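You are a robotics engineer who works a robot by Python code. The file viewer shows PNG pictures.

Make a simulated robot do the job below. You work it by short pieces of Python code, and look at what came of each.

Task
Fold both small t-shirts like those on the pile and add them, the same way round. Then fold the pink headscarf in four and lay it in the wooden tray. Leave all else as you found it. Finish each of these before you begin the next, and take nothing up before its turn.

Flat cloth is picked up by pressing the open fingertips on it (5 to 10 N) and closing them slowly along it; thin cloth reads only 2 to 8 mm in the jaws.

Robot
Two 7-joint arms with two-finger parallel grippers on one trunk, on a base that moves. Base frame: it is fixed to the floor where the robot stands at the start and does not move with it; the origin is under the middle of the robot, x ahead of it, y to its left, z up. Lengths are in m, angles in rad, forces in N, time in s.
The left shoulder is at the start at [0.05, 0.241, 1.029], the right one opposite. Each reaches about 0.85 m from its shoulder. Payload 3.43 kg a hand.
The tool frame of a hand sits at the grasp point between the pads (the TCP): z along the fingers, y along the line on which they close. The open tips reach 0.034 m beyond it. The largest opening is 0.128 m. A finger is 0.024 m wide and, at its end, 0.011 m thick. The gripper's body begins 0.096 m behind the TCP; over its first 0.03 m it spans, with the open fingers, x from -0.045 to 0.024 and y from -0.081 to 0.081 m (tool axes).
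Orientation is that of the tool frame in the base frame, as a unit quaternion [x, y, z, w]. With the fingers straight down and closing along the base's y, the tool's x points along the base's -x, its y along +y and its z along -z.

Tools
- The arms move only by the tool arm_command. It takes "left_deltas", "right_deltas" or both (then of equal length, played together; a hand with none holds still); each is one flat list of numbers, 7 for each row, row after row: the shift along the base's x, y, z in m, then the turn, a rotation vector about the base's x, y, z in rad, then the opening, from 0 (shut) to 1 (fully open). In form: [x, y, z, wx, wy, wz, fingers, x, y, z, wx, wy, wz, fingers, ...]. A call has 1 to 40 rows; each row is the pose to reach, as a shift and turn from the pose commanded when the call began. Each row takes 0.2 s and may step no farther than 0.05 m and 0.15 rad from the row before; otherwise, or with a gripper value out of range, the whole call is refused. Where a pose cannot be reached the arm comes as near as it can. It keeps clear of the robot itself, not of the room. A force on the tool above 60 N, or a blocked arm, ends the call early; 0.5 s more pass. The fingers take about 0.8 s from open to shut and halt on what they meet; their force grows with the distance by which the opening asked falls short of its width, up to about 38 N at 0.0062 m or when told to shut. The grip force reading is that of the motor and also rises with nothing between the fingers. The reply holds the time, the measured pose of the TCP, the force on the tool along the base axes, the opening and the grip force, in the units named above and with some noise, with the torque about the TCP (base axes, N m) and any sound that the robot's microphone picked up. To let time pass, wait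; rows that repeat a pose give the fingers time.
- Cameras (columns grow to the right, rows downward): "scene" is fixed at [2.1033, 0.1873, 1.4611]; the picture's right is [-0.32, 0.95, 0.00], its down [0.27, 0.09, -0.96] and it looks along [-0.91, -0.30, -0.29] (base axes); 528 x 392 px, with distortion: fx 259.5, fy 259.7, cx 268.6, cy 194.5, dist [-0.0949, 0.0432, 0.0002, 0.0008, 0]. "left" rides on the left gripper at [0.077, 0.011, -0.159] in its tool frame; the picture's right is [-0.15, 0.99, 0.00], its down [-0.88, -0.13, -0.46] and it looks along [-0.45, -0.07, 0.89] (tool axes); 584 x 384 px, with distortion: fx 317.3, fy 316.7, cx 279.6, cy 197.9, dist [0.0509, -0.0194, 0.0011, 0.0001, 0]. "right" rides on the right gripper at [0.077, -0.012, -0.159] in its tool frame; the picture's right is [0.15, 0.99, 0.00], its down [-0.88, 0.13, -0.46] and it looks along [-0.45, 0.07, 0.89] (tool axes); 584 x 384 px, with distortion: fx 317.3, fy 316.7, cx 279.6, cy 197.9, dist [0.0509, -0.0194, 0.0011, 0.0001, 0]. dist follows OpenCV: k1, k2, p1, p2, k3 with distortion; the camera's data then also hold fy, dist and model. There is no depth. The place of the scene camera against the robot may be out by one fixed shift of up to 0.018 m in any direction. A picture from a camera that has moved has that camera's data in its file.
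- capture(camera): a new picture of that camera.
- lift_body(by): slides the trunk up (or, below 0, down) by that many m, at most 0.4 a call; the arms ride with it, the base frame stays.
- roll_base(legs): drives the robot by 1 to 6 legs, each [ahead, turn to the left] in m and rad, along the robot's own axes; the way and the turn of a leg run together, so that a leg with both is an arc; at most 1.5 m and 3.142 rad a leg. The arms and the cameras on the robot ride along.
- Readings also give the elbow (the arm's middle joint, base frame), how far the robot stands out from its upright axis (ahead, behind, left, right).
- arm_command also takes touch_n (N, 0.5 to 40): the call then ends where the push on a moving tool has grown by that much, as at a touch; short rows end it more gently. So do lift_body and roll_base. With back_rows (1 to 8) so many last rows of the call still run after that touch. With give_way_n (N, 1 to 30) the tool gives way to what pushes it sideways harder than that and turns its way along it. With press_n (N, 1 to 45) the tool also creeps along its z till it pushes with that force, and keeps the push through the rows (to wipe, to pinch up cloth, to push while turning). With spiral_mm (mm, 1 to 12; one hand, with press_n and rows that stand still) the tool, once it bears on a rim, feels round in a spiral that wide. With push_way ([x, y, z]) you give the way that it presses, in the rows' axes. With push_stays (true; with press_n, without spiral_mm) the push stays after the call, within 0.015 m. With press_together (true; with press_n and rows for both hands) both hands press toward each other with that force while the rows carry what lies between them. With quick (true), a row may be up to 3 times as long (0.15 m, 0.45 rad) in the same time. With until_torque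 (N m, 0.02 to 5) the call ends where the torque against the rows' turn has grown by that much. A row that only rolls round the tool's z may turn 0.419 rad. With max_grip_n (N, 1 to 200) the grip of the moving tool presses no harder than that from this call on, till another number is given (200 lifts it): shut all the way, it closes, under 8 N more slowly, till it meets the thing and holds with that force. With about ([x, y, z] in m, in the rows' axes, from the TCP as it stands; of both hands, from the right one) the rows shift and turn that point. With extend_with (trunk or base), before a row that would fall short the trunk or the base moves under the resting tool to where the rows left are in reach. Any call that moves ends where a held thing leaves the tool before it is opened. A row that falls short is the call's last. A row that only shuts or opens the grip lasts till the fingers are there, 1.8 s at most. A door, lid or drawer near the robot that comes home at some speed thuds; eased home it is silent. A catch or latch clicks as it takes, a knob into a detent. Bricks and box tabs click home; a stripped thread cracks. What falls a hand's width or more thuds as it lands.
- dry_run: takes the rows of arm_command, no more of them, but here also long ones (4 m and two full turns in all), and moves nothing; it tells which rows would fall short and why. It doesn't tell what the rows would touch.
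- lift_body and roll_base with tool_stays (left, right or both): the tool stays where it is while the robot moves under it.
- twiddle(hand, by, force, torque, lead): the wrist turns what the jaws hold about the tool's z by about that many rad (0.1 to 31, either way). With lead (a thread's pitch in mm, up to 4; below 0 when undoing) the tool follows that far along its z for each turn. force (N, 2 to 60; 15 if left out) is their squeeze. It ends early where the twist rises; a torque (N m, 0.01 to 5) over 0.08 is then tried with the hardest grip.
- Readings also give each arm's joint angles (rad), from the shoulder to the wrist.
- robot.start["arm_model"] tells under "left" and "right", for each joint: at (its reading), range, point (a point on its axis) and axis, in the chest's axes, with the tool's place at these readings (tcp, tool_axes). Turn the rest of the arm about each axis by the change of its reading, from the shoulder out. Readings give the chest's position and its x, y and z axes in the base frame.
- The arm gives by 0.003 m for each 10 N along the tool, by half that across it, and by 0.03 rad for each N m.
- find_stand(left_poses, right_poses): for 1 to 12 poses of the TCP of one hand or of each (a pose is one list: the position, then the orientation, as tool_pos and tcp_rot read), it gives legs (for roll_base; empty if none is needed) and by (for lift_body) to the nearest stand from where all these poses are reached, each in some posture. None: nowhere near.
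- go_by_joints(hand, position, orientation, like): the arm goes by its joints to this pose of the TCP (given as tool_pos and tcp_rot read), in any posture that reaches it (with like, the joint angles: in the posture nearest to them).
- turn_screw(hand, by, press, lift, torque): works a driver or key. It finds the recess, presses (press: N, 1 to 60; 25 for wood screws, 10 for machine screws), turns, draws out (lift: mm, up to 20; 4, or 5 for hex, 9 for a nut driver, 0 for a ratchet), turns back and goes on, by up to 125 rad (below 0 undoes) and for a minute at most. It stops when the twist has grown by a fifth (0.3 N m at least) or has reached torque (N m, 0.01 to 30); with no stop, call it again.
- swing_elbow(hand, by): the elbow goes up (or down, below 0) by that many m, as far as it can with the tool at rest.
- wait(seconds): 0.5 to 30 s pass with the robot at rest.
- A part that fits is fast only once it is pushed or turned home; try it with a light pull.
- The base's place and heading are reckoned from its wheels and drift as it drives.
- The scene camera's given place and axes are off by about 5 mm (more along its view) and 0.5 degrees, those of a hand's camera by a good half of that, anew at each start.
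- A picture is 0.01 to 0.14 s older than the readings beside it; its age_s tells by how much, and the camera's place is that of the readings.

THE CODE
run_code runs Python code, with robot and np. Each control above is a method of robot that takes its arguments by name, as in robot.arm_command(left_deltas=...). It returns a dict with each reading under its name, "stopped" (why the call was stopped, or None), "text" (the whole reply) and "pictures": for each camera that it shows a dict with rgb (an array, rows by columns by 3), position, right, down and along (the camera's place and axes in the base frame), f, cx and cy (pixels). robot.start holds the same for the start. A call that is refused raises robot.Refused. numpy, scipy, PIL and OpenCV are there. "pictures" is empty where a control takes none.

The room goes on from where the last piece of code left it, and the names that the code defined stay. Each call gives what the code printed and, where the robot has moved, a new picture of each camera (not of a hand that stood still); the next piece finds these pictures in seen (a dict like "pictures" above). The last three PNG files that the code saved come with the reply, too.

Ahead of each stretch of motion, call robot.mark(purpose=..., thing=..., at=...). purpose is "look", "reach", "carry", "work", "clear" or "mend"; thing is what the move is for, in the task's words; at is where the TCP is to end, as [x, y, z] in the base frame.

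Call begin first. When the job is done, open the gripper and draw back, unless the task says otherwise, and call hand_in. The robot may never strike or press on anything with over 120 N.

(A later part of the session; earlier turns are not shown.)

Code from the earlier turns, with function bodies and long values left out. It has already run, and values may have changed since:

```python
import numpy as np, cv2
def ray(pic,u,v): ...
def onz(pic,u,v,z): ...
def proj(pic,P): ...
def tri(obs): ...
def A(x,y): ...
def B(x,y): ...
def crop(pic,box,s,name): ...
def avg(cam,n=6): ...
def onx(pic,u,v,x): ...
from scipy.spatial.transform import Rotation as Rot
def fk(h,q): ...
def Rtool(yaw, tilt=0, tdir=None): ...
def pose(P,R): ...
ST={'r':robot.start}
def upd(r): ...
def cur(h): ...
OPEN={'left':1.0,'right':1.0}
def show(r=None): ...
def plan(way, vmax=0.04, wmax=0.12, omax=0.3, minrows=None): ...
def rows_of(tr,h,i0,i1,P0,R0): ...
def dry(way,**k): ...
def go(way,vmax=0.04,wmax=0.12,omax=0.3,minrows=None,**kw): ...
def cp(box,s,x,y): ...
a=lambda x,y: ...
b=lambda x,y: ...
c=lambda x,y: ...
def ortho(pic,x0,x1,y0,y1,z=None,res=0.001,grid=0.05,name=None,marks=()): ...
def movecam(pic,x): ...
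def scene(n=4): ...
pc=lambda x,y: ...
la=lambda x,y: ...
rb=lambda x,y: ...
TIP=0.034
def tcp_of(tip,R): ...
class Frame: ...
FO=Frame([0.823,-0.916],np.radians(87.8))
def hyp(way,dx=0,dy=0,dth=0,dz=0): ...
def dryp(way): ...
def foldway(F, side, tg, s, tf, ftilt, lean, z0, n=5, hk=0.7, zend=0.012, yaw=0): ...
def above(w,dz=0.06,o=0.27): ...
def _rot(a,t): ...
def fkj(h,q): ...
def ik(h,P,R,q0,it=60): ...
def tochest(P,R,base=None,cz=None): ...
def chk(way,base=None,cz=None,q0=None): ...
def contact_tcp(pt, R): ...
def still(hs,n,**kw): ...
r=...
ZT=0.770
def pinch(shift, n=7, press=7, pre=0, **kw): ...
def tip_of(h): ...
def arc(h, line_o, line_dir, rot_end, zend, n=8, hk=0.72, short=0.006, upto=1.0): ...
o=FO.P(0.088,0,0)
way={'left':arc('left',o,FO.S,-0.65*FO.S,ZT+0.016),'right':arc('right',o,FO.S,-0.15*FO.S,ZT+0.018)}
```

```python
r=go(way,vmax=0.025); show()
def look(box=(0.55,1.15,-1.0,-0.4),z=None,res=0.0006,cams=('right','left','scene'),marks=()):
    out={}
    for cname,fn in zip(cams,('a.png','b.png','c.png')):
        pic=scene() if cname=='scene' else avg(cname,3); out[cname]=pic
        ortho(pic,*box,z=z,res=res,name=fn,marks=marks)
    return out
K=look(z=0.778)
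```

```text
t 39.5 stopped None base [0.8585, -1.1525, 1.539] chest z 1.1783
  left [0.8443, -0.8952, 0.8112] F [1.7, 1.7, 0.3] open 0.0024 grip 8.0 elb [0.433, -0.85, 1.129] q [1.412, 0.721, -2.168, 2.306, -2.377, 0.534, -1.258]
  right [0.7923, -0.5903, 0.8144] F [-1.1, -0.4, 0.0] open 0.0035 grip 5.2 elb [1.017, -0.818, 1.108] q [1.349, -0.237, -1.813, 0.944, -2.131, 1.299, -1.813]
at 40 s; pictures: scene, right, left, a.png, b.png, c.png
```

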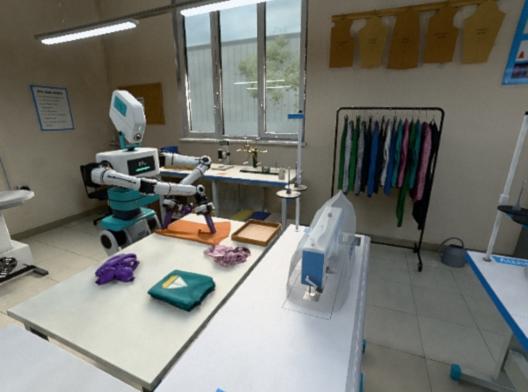

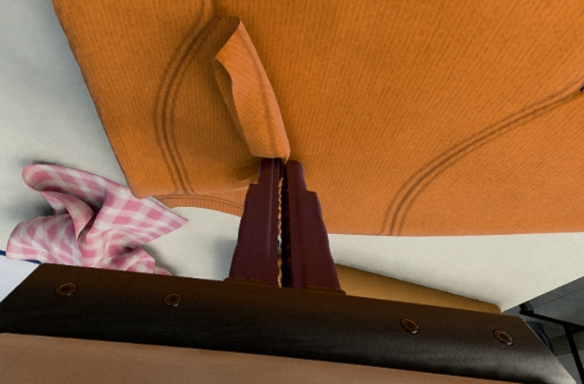

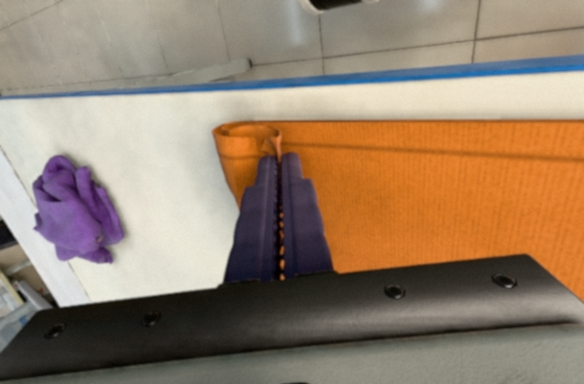

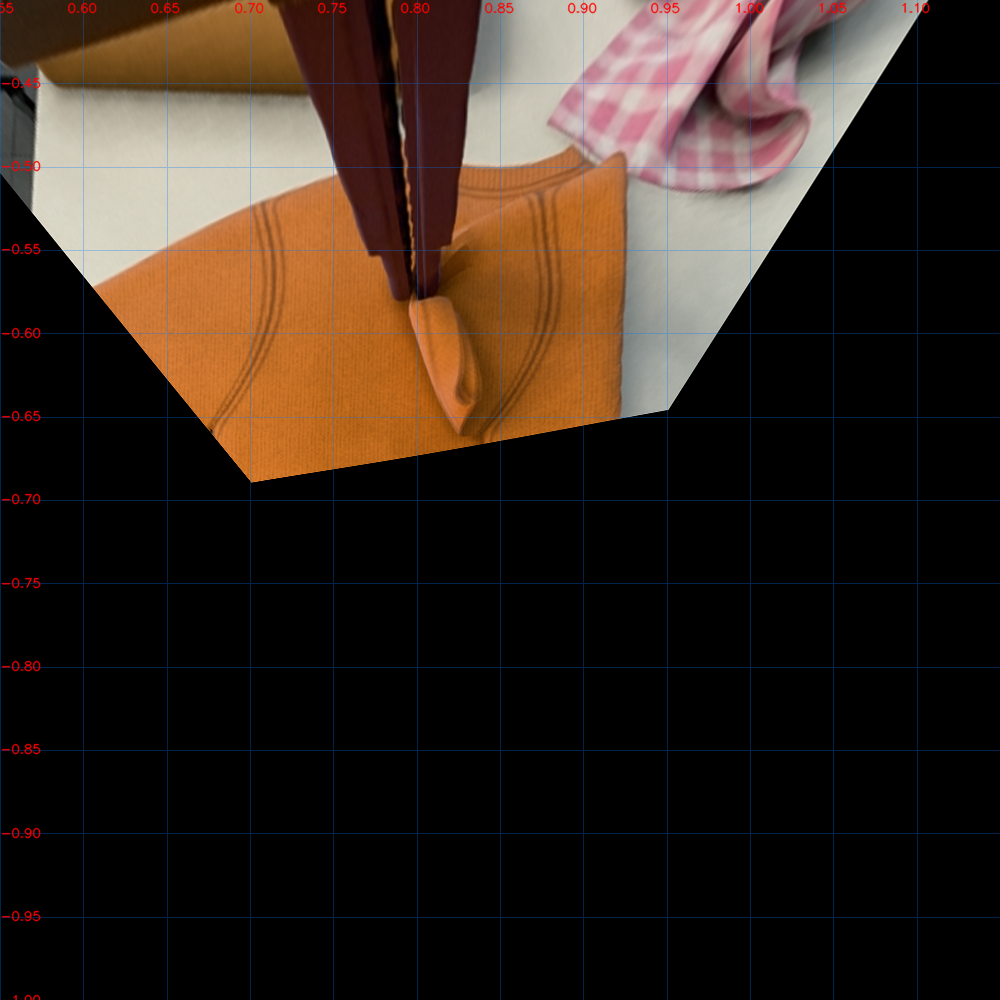

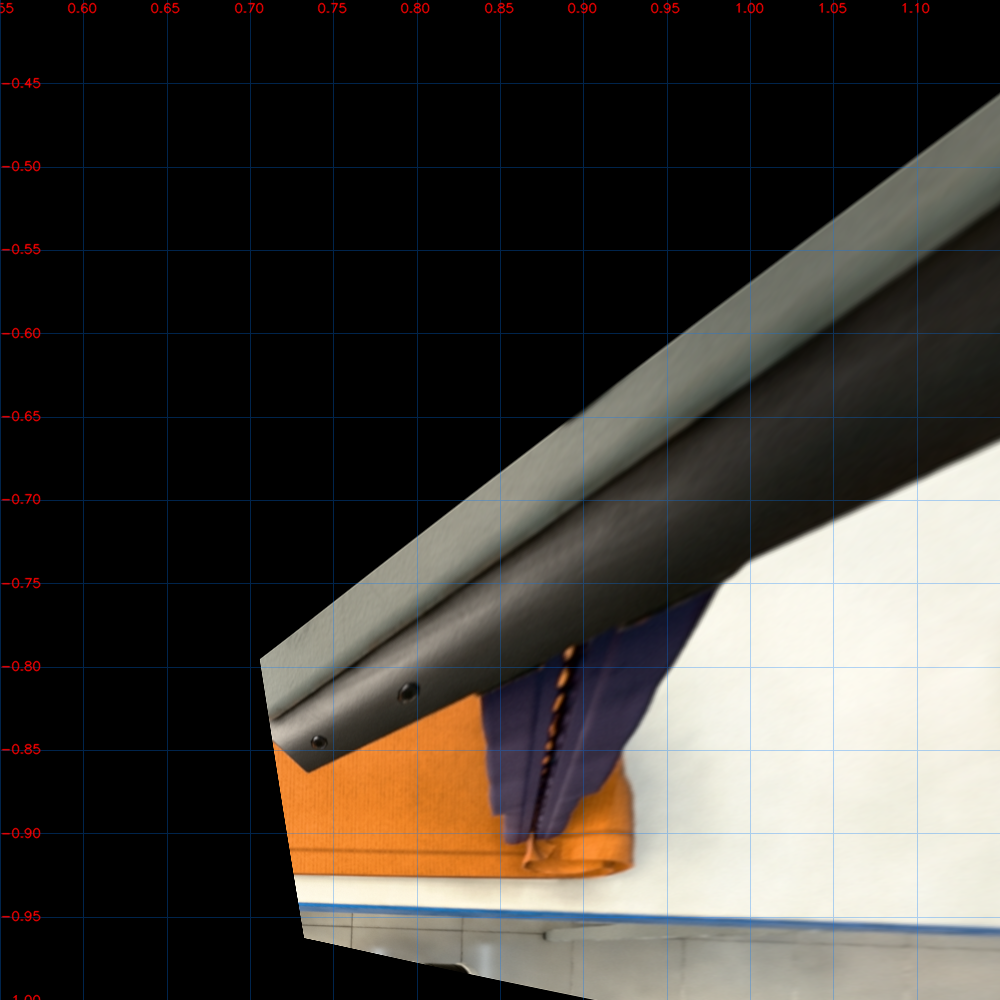

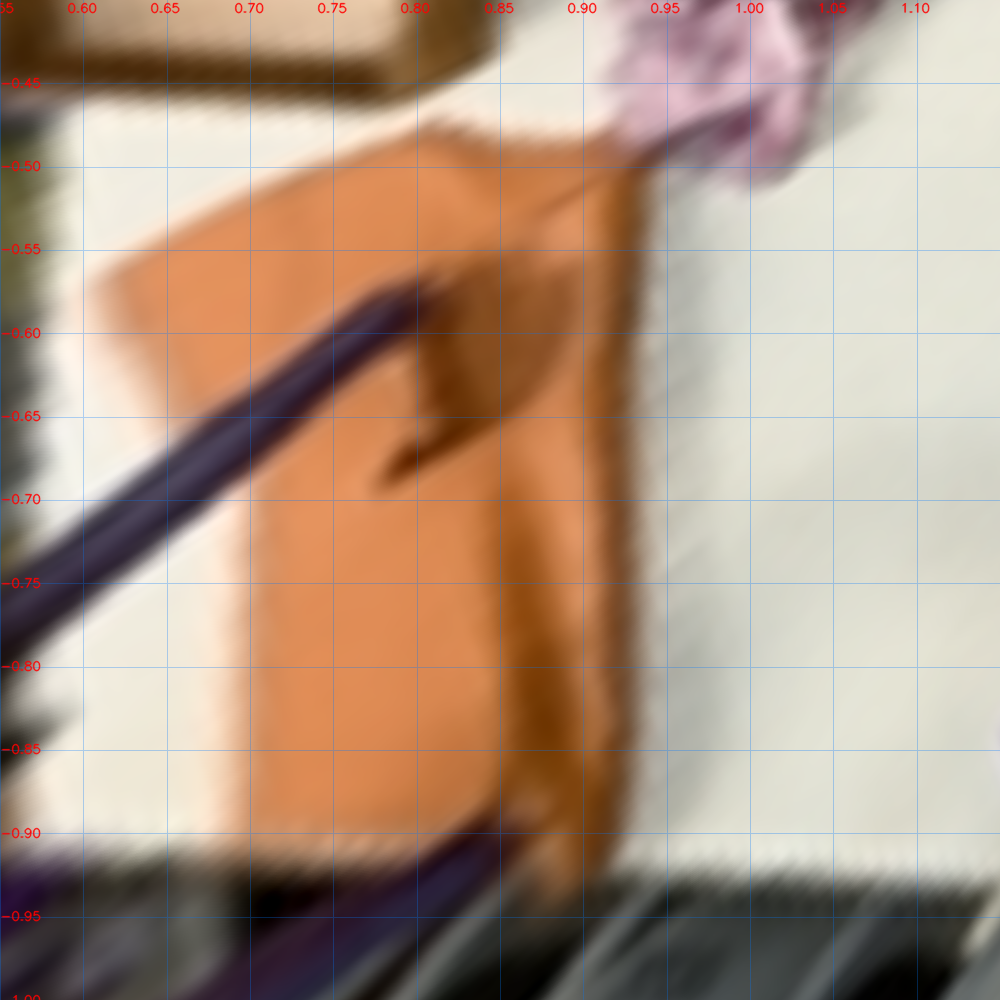

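```python
Pl,Rl=cur('left'); Pr,Rr=cur('right'); T=FO.T; Z=np.array([0,0,1.])
way={'left':[(Pl-0.008*T,Rl,0),(Pl-0.010*T+0.001*Z,Rl,0.16),(Pl-0.04*T+0.015*Z,Rl,0.2),(Pl-0.09*T+0.07*Z,Rl,0.26),([0.63,-0.80,0.95],Rtool(FO.ang,0.1),0.27),([0.60,-0.66,0.93],Rtool(FO.ang,0.3),0.27)],
     'right':[(Pr,Rr,0),(Pr-0.004*T,Rr,0.16),(Pr-0.03*T+0.012*Z,Rr,0.2),(Pr-0.02*T+0.07*Z+[0,-0.02,0],Rr,0.26),([0.87,-0.72,0.94],Rtool(FO.ang,0.15),0.27),([0.82,-0.86,0.94],Rtool(FO.ang,0.0),0.27)]}
mr=[1,3,2,2,1,1]
dry(way,minrows=mr); chk(way)
```

```text
18 rows: left hand would fall short: row 10 (row 10: joint 4 at its end (1 is at the shoulder); short by 0.021 m and 0.087 rad; another posture of the arm reaches the last pose; with extend_with the robot looks for a place from which the rows are in reach)
right hand would fall short: row 6, 7 (row 6: the arm would meet the robot's body; short by 0.014 m and 0.0 rad; another posture of the arm reaches the last pose; with extend_with the robot looks for a place from which the rows are in reach)
0  l e=0.000 mg=0.20(j4) q=[ 1.4  0.8 -2.2  2.3 -2.4  0.5 -1.3] r e=0.000 mg=0.17(j2) q=[ 1.3 -0.2 -1.7  0.9 -2.2  1.3 -1.9] d=0.207
1  l e=0.000 mg=0.20(j4) q=[ 1.4  0.8 -2.2  2.3 -2.4  0.5 -1.3] r e=0.000 mg=0.16(j2) q=[ 1.3 -0.2 -1.6  0.9 -2.3  1.4 -1.9] d=0.205
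2  l e=0.000 mg=0.14(j4) q=[ 1.5  0.9 -2.2  2.4 -2.2  0.5 -1.5] r e=0.000 mg=0.06(j2) q=[ 1.2 -0.3 -1.6  0.8 -2.3  1.4 -1.9] d=0.204
3  l e=0.000 mg=0.03(j4) q=[ 1.7  1.2 -2.2  2.5 -1.8  0.6 -1.9] r e=0.000 mg=0.16(j2) q=[ 1.3 -0.2 -1.6  1.1 -2.3  1.5 -1.8] d=0.211
4  l e=0.000 mg=0.16(j4) q=[ 2.1  1.1 -2.1  2.4 -1.6  1.3 -1.9] r e=0.000 mg=0.35(j6) q=[ 1.5  0.2 -1.5  1.7 -1.8  1.7 -1.7] d=0.249
5  l e=0.000 mg=0.44(j3) q=[ 2.   1.  -2.1  2.  -1.7  1.1 -2.1] r e=0.000 mg=0.35(j6) q=[ 1.5  0.1 -1.5  1.9 -1.6  1.7 -1.3] d=0.258
at 40 s; pictures: scene
```

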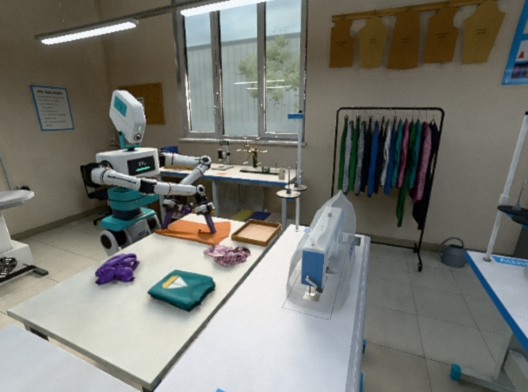

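```python
Rr2=Rot.from_rotvec(0.2*FO.S)*Rr; Rl2=Rot.from_rotvec(0.4*FO.S)*Rl
way={'left':[(Pl-0.008*T,Rl,0),(Pl-0.010*T+0.001*Z,Rl,0.16),(Pl-0.04*T+0.015*Z,Rl,0.2),(Pl-0.09*T+0.07*Z+[0,0.02,0],Rl2,0.26),([0.63,-0.79,0.95],Rtool(FO.ang,0.1),0.27),([0.60,-0.66,0.93],Rtool(FO.ang,0.3),0.27)],
     'right':[(Pr,Rr,0),(Pr-0.003*T,Rr,0.16),(Pr-0.034*T+0.010*Z,Rr2,0.2),(Pr-0.02*T+0.07*Z+[0,-0.02,0],Rr2,0.26),([0.87,-0.72,0.94],Rtool(FO.ang,0.15),0.27),([0.82,-0.86,0.94],Rtool(FO.ang,0.0),0.27)]}
def safe_go(way,**k):
    kk={x:k[x] for x in k if x in('vmax','wmax','omax','minrows')}
    r=dry(way,**kk)
    if 'every row is in reach' in r['text']: return go(way,**k)
    print('NOT RUN')
robot.mark(purpose='clear',thing='orange t-shirt',at=[0.60,-0.66,0.93])
if safe_go(way,minrows=mr): show(); K=look(z=0.775)
```

```text
18 rows: every row is in reach
t 44.4 stopped None base [0.8586, -1.1525, 1.539] chest z 1.1779
  left [0.6004, -0.6593, 0.929] F [0.5, 1.5, 0.8] open 0.0329 grip 0.1 elb [0.375, -0.912, 1.241] q [1.976, 0.983, -2.15, 1.983, -1.719, 1.096, -2.126]
  right [0.82, -0.86, 0.939] F [-0.6, -1.2, -2.2] open 0.0343 grip 0.0 elb [1.113, -0.8, 1.155] q [1.494, 0.075, -1.52, 1.951, -1.628, 1.644, -1.264]
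at 44 s; pictures: scene, right, left, a.png, b.png, c.png
```

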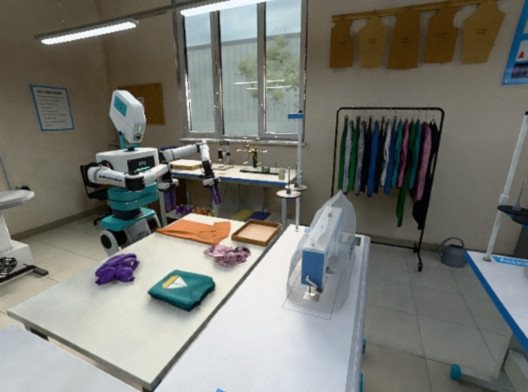

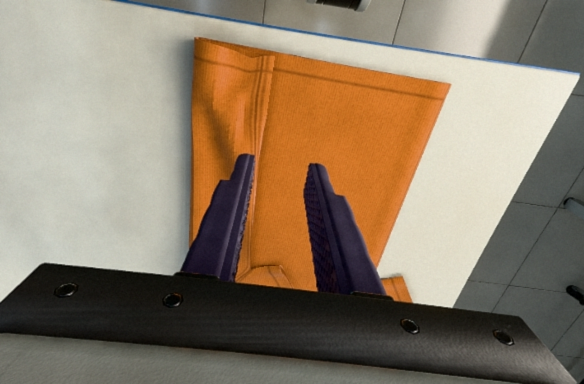

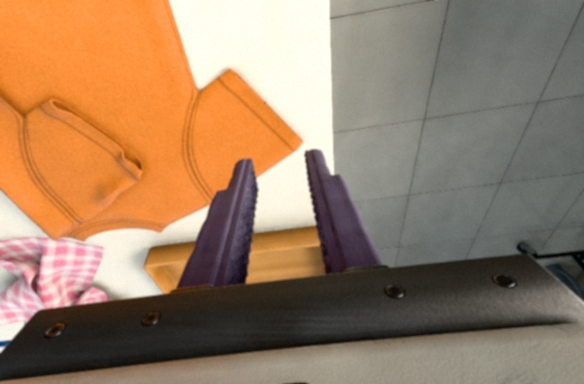

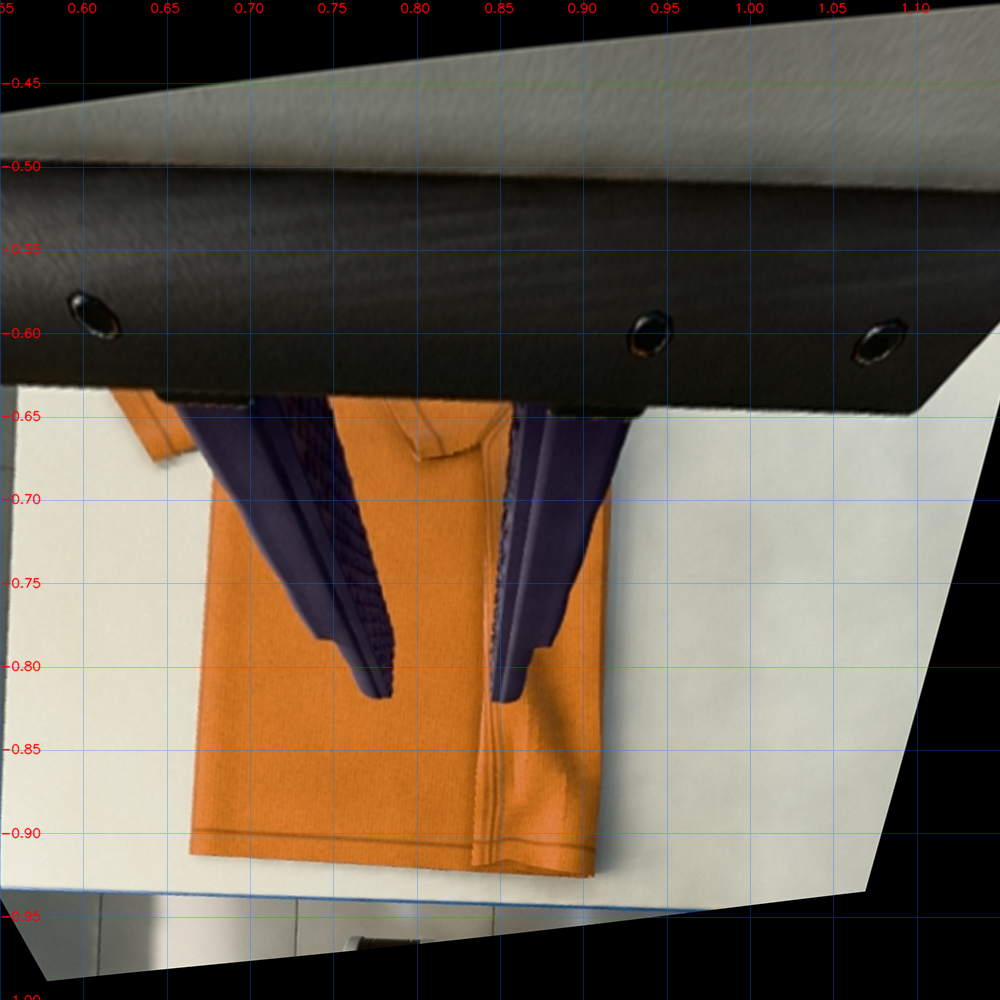

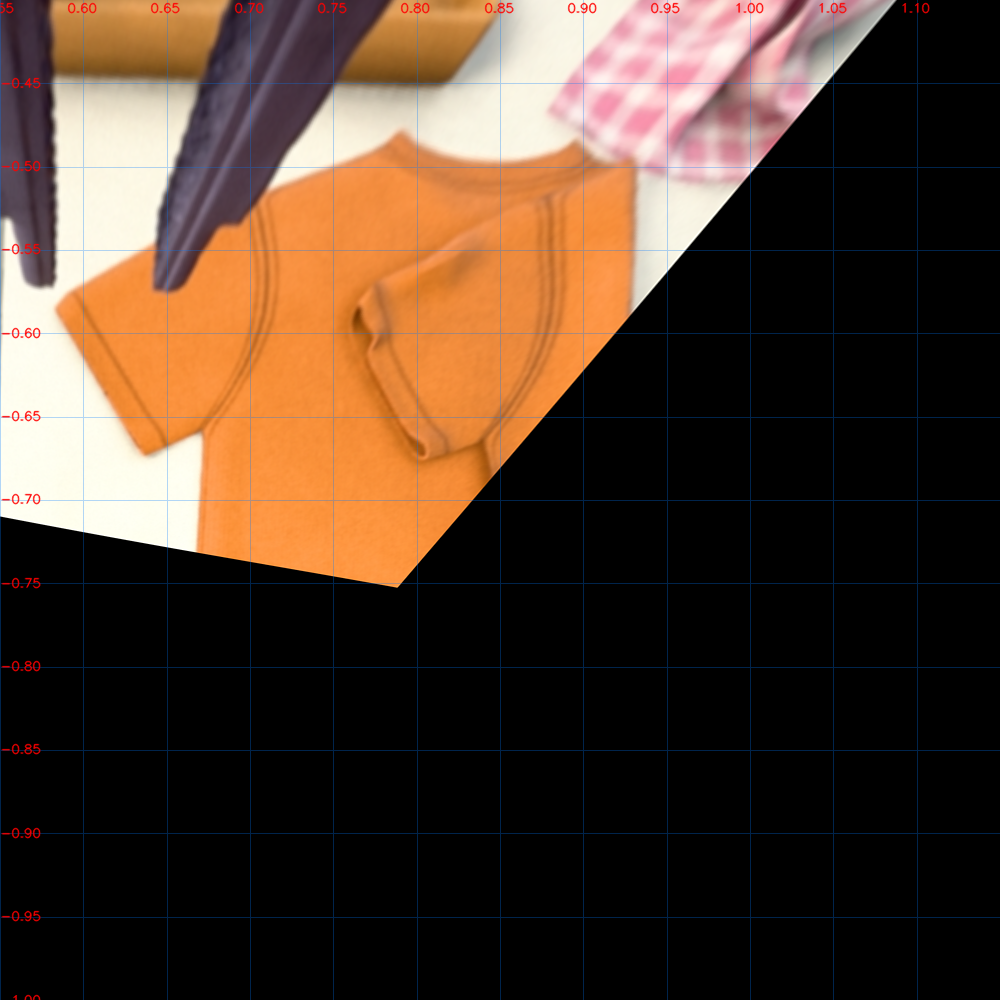

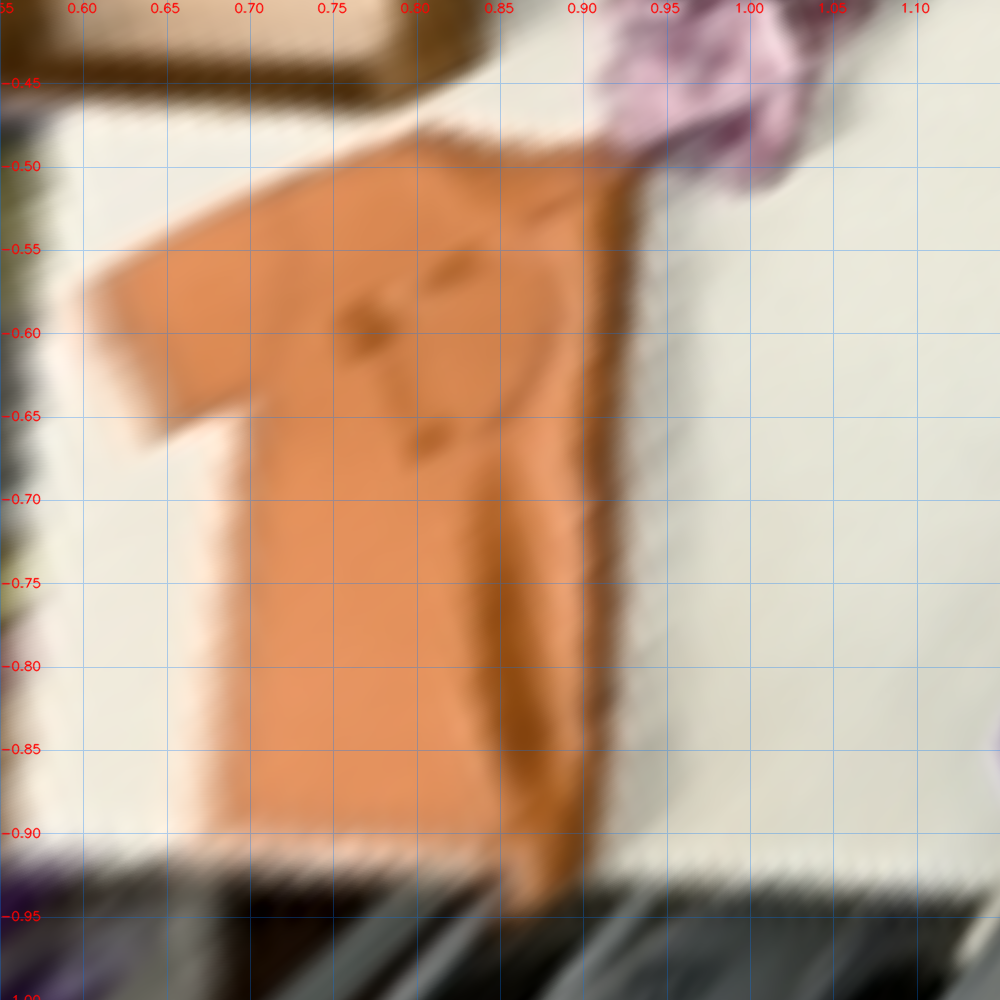

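```python
FO=Frame([0.829,-0.918],np.radians(88.1)); T=FO.T
Rf=Rtool(FO.ang,0.4); Rn=Rtool(FO.ang,0)
gf=contact_tcp(FO.P(-0.217-0.0175,0.317,0.772),Rf); gn=contact_tcp(FO.P(-0.136-0.0165,0.022,0.772),Rn)
robot.mark(purpose='reach',thing='orange t-shirt, left sleeve and hem corner',at=list(map(float,gf)))
way={'right':[(gn+[0.02,0,0.05],Rn,0.26),(gn+[0,0,0.008],Rn,0.26)],'left':[(gf+[0,-0.005,0.045],Rf,0.27),(gf+[0,0,0.008],Rf,0.27)]}
if safe_go(way,vmax=[0.04,0.025]): show()
```

```text
6 rows: right hand would fall short: row 4, 5, 6 (row 4: the arm would meet the robot's body; short by 0.01 m and 0.0 rad; no clear posture reaches the last pose from here; it does with the tool turned by [-0.175, 0.192, 0.0] rad about the base axes; with extend_with the robot looks for a place from which the rows are in reach)
NOT RUN
at 44 s; pictures: scene
```

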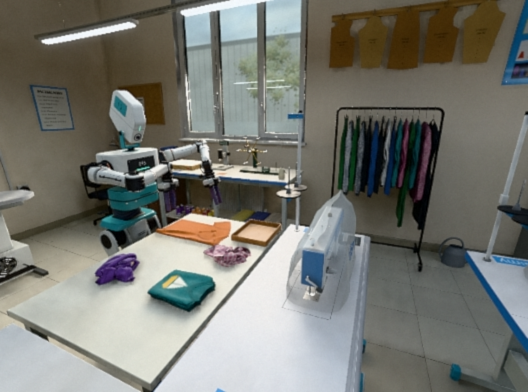

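```python
Rf=Rtool(FO.ang,0.15); Rn=Rtool(FO.ang,-0.2)
gf=contact_tcp(FO.P(-0.217-0.0175,0.319,0.772),Rf); gn=contact_tcp(FO.P(-0.136-0.0165,0.028,0.772),Rn)
way={'right':[(gn+[0.02,0,0.05],Rn,0.26),(gn+[0,0,0.008],Rn,0.26)],'left':[(gf+[0,-0.005,0.045],Rf,0.27),(gf+[0,0,0.008],Rf,0.27)]}
chk(way)
if safe_go(way,vmax=[0.04,0.025]): show()
```

```text
0  r e=0.000 mg=0.10(j2) q=[ 1.3 -0.3 -1.6  1.4 -1.7  1.6 -1.4] l e=0.000 mg=0.43(j3) q=[ 1.7  0.7 -2.1  1.5 -1.5  1.  -2.4] d=0.209
1  r e=0.000 mg=0.03(j2) q=[ 1.1 -0.4 -1.6  1.2 -1.8  1.5 -1.5] l e=0.000 mg=0.42(j3) q=[ 1.7  0.7 -2.1  1.4 -1.5  1.  -2.4] d=0.200
6 rows: right hand would fall short: row 5, 6 (row 5: the arm would meet the robot's body; short by 0.023 m and 0.0 rad; no clear posture reaches the last pose from here; it does with the tool turned by [-0.175, 0.192, -0.035] rad about the base axes; with extend_with the robot looks for a place from which the rows are in reach)
NOT RUN
at 44 s; pictures: scene
```

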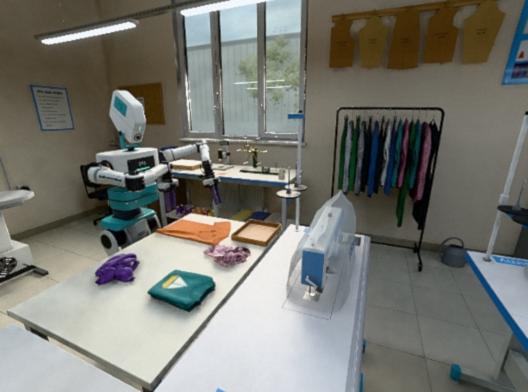

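```python
Rf=Rtool(FO.ang,0.35)
gf=contact_tcp(FO.P(-0.217-0.0175,0.318,0.772),Rf)
for yaw,tilt,lean,hy in ((0,0.12,0,(0,0,0,0)),(0.3,0.15,0,(0,0,0,0)),(0,0,0.08,(0,0,0,0)),(0,0,0,(0,0,0,-0.06)),(0,0,0,(0,0,0.1,0)),(0,0,0,(0,0.03,0,0))):
    Rn=Rot.from_rotvec(lean*FO.S)*Rtool(FO.ang+yaw,tilt); gn=contact_tcp(FO.P(-0.136-0.0165,0.022,0.772),Rn)
    way={'right':[(gn+[0.02,0,0.05],Rn,0.26),(gn,Rn,0.26)],'left':[(gf+[0,-0.005,0.045],Rf,0.27),(gf,Rf,0.27)]}
    print(yaw,tilt,lean,hy); dryp(hyp(way,*hy))
```

```text
0 0.12 0 (0, 0, 0, 0)
right hand would fall short: row 1, 2 (row 1: the arm would meet the robot's body; short by 0.016 m and 0.017 rad; no clear posture reaches the last pose from here; it does with the tool turned by [-0.175, 0.192, 0.017] rad about the base axes; with extend_with the robot looks for a place from which the rows are in reach)
0.3 0.15 0 (0, 0, 0, 0)
right hand would fall short: row 1, 2 (row 1: the arm would meet the robot's body; short by 0.009 m and 0.017 rad; no clear posture reaches the last pose from here; it does with the tool turned by [-0.227, 0.122, 0.035] rad about the base axes; with extend_with the robot looks for a place from which the rows are in reach)
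0 0 0.08 (0, 0, 0, 0)
right hand would fall short: row 2 (row 2: the arm would meet the robot's body; short by 0.02 m and 0.0 rad; no clear posture reaches the last pose from here; it does with the base -0.1 m ahead and 0.0 to the left and the trunk moved by -0.15; it does with the tool turned by [-0.175, 0.192, 0.017] rad about the base axes; with extend_with the robot looks for a place from which the rows are in reach)
0 0 0 (0, 0, 0, -0.06)
right hand would fall short: row 1, 2 (row 1: the arm would meet the robot's body; short by 0.007 m and 0.0 rad; no clear posture reaches the last pose from here; it does with the tool turned by [-0.175, 0.192, 0.0] rad about the base axes; with extend_with the robot looks for a place from which the rows are in reach)
0 0 0 (0, 0, 0.1, 0)
every row is in reach
0 0 0 (0, 0.03, 0, 0)
right hand would fall short: row 1, 2 (row 1: the arm would meet the robot's body; short by 0.018 m and 0.0 rad; no clear posture reaches the last pose from here; it does with the tool turned by [-0.175, 0.192, 0.0] rad about the base axes; with extend_with the robot looks for a place from which the rows are in reach)
at 44 s; pictures: scene
```

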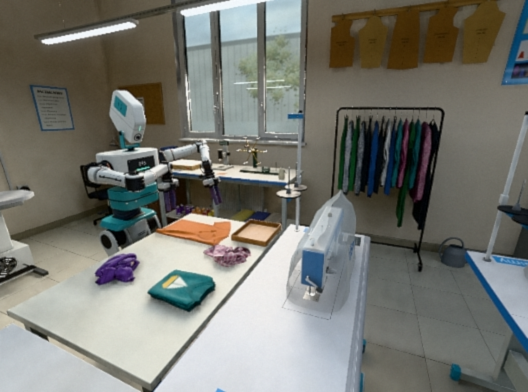

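```python
upd(robot.roll_base(legs=[[0,0.12]]))
Rn=Rtool(FO.ang,0); gn=contact_tcp(FO.P(-0.136-0.0165,0.022,0.772),Rn)
way={'right':[(gn+[0.02,0,0.05],Rn,0.26),(gn+[0,0,0.012],Rn,0.26)],'left':[(gf+[0,-0.005,0.045],Rf,0.27),(gf+[0,0,0.012],Rf,0.27)]}
if safe_go(way,vmax=[0.04,0.025]): show()
def tipmarks(h):
    P,R=cur(h); o=ST['r'][h+'_opening']/2
    return [P+R.apply([sx*0.012,sy*o,TIP]) for sx in(-1,1) for sy in(-1,1)]
K=look(box=(0.55,0.95,-0.96,-0.5),z=0.774,res=0.0005,cams=('right','left'),marks=tipmarks('left')+tipmarks('right'))
```

```text
6 rows: every row is in reach
t 47.3 stopped None base [0.8611, -1.1537, 1.663] chest z 1.1774
  left [0.6046, -0.5961, 0.8187] F [1.3, 1.0, 1.6] open 0.0329 grip 0.0 elb [0.429, -0.874, 1.188] q [1.649, 0.599, -2.14, 1.531, -1.803, 0.82, -2.18]
  right [0.6768, -0.8907, 0.8175] F [-1.4, -0.2, -1.6] open 0.0343 grip 0.0 elb [0.963, -0.811, 1.095] q [1.295, -0.281, -1.754, 1.496, -1.827, 1.452, -1.197]
at 47 s; pictures: scene, right, left, a.png, b.png
```

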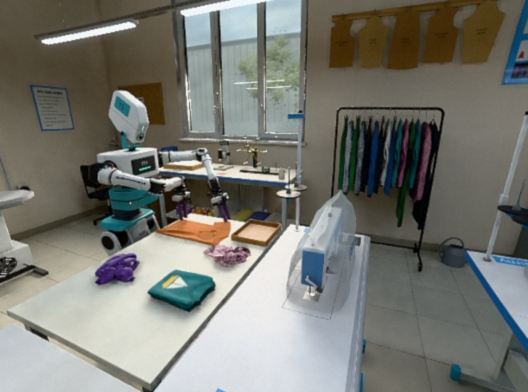

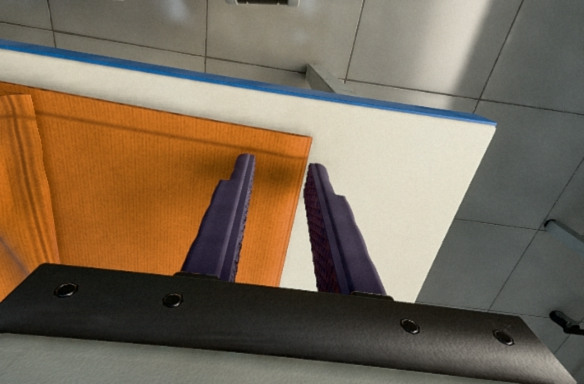

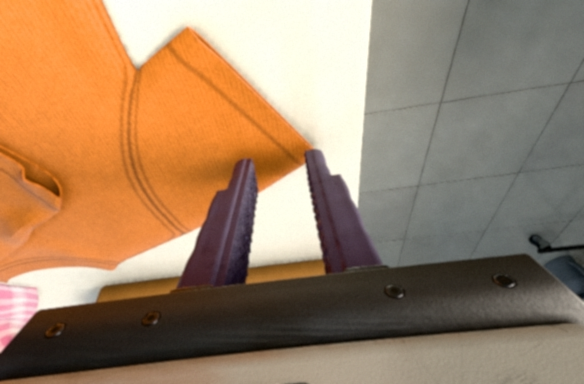

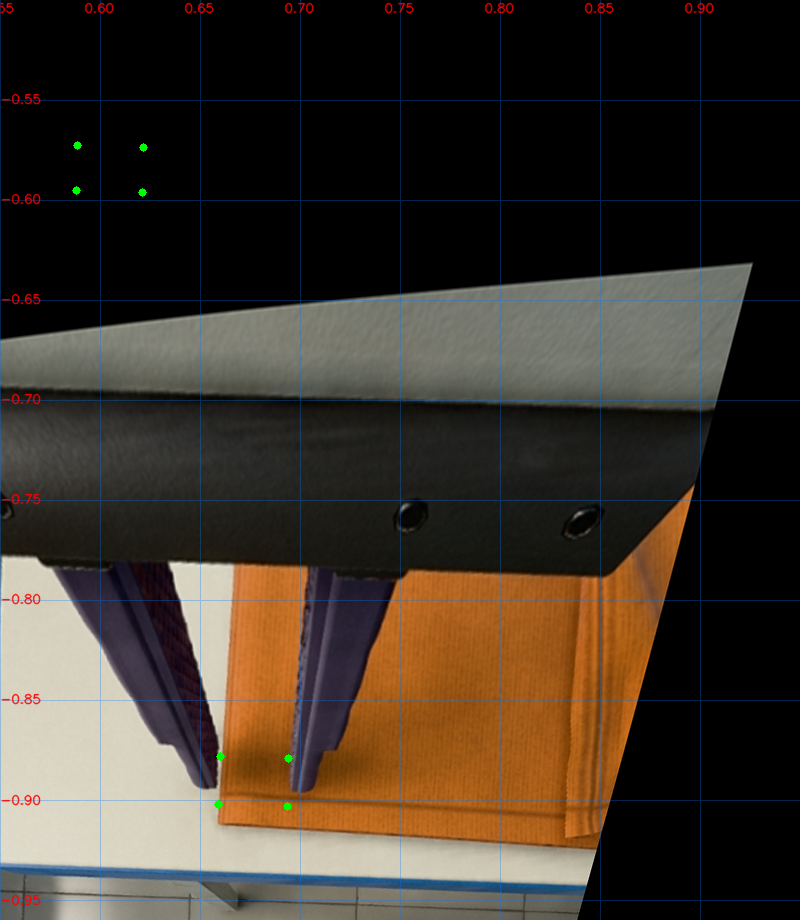

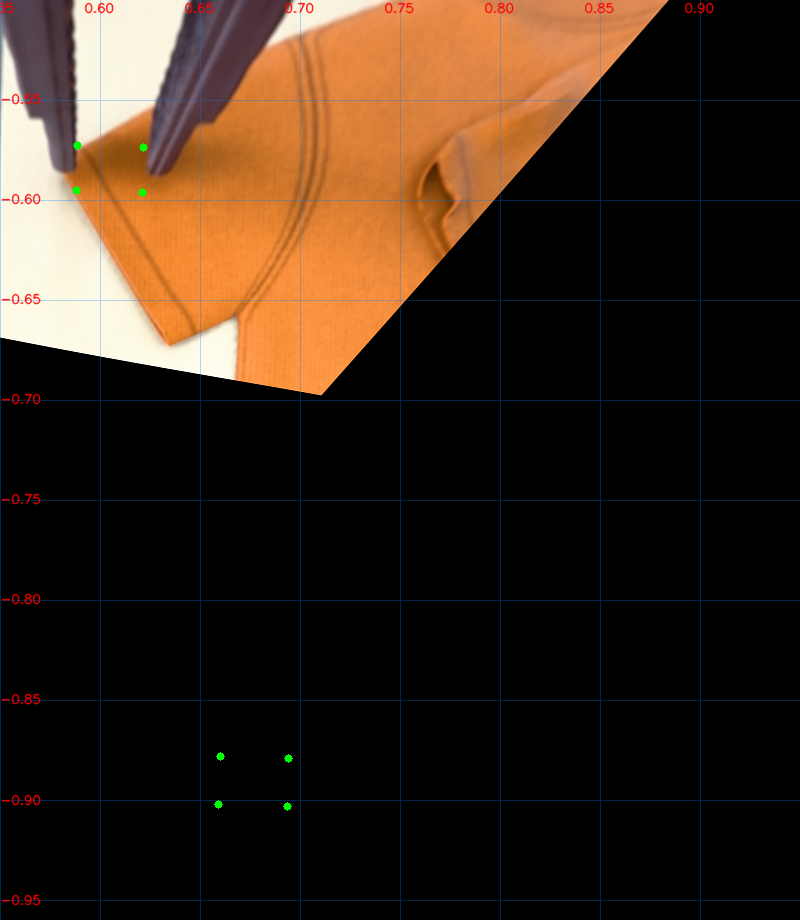

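```python
FO=Frame([0.825,-0.918],np.radians(88.0)); T=FO.T
def pinch(shift,n=7,press=7,pre=0,off=None,**kw):
    a={}
    for h,sv in shift.items():
        of=np.array((off or {}).get(h,[0,0,0]),float)
        L=(list(of)+[0,0,0,OPEN[h]])*pre
        for i in range(1,n+1):
            f=i/n; fs=max(0,(i-1)/n)
            L+=list(of+np.array(sv)*fs)+[0,0,0,OPEN[h]*(1-f)]
        L+=(list(of+sv)+[0,0,0,0])*2
        a[h+'_deltas']=[float(x) for x in L]
    r=upd(robot.arm_command(**a,press_n=press,push_way=[0,0,-1],**kw))
    for h in shift: OPEN[h]=0.0
    return r
robot.mark(purpose='work',thing='orange t-shirt, fold left side in',at=list(map(float,FO.P(-0.04,0.022,0.81))))
pinch({'left':0.015*T,'right':0.014*T},pre=5,off={'left':[-0.003,0,-0.003],'right':[-0.003,0,-0.003]}); show()
o=FO.P(-0.091,0,0)
way={'right':arc('right',o,FO.S,0.65*FO.S,ZT+0.016,short=0.0),'left':arc('left',o,FO.S,0.15*FO.S+0.15*T,ZT+0.024)}
dry(way,vmax=0.025)
```

```text
t 50.8 stopped None base [0.861, -1.1537, 1.663] chest z 1.1775
  left [0.6159, -0.5955, 0.8079] F [-1.2, 1.6, 7.4] open 0.0032 grip 14.9 elb [0.438, -0.868, 1.18] q [1.62, 0.564, -2.138, 1.513, -1.841, 0.812, -2.136]
  right [0.6868, -0.8924, 0.8062] F [-3.3, -1.6, 6.0] open 0.0032 grip 7.8 elb [0.972, -0.808, 1.09] q [1.283, -0.251, -1.78, 1.531, -1.848, 1.428, -1.189]
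14 rows: every row is in reach
at 51 s; pictures: scene, right, left
```

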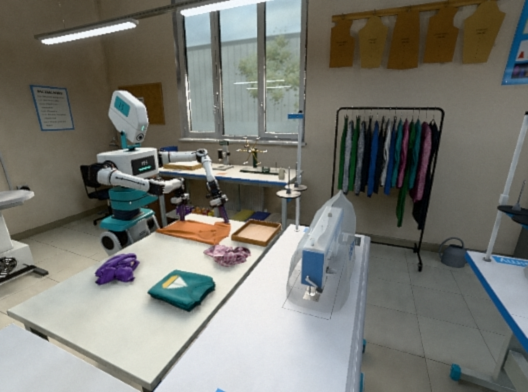

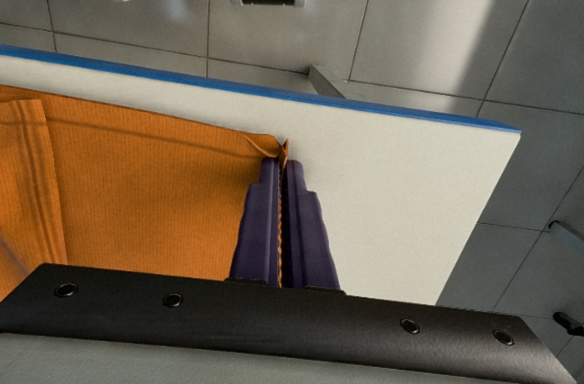

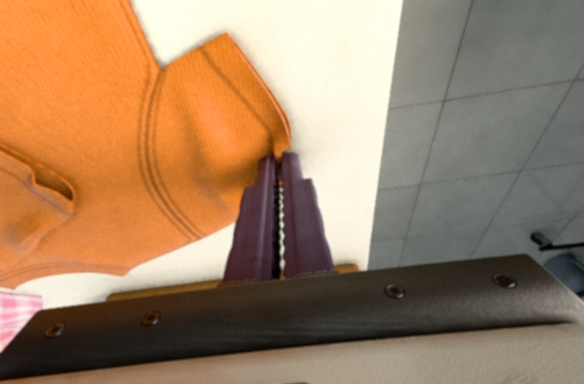

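```python
r=go(way,vmax=0.025); show(); K=look(box=(0.65,1.05,-0.96,-0.45),z=0.78,res=0.0005)
```

```text
t 54.3 stopped None base [0.861, -1.1537, 1.663] chest z 1.1772
  left [0.874, -0.6107, 0.8191] F [1.9, -0.6, 3.0] open 0.0032 grip 14.6 elb [0.655, -0.817, 1.167] q [1.571, -0.171, -2.112, 1.26, -1.981, 1.117, -1.628]
  right [0.8042, -0.8961, 0.8097] F [-0.6, 1.4, -0.7] open 0.0028 grip 5.9 elb [1.235, -0.834, 1.052] q [1.1, 0.616, -1.852, 2.272, -2.485, 0.822, -1.136]
at 54 s; pictures: scene, right, left, a.png, b.png, c.png
```

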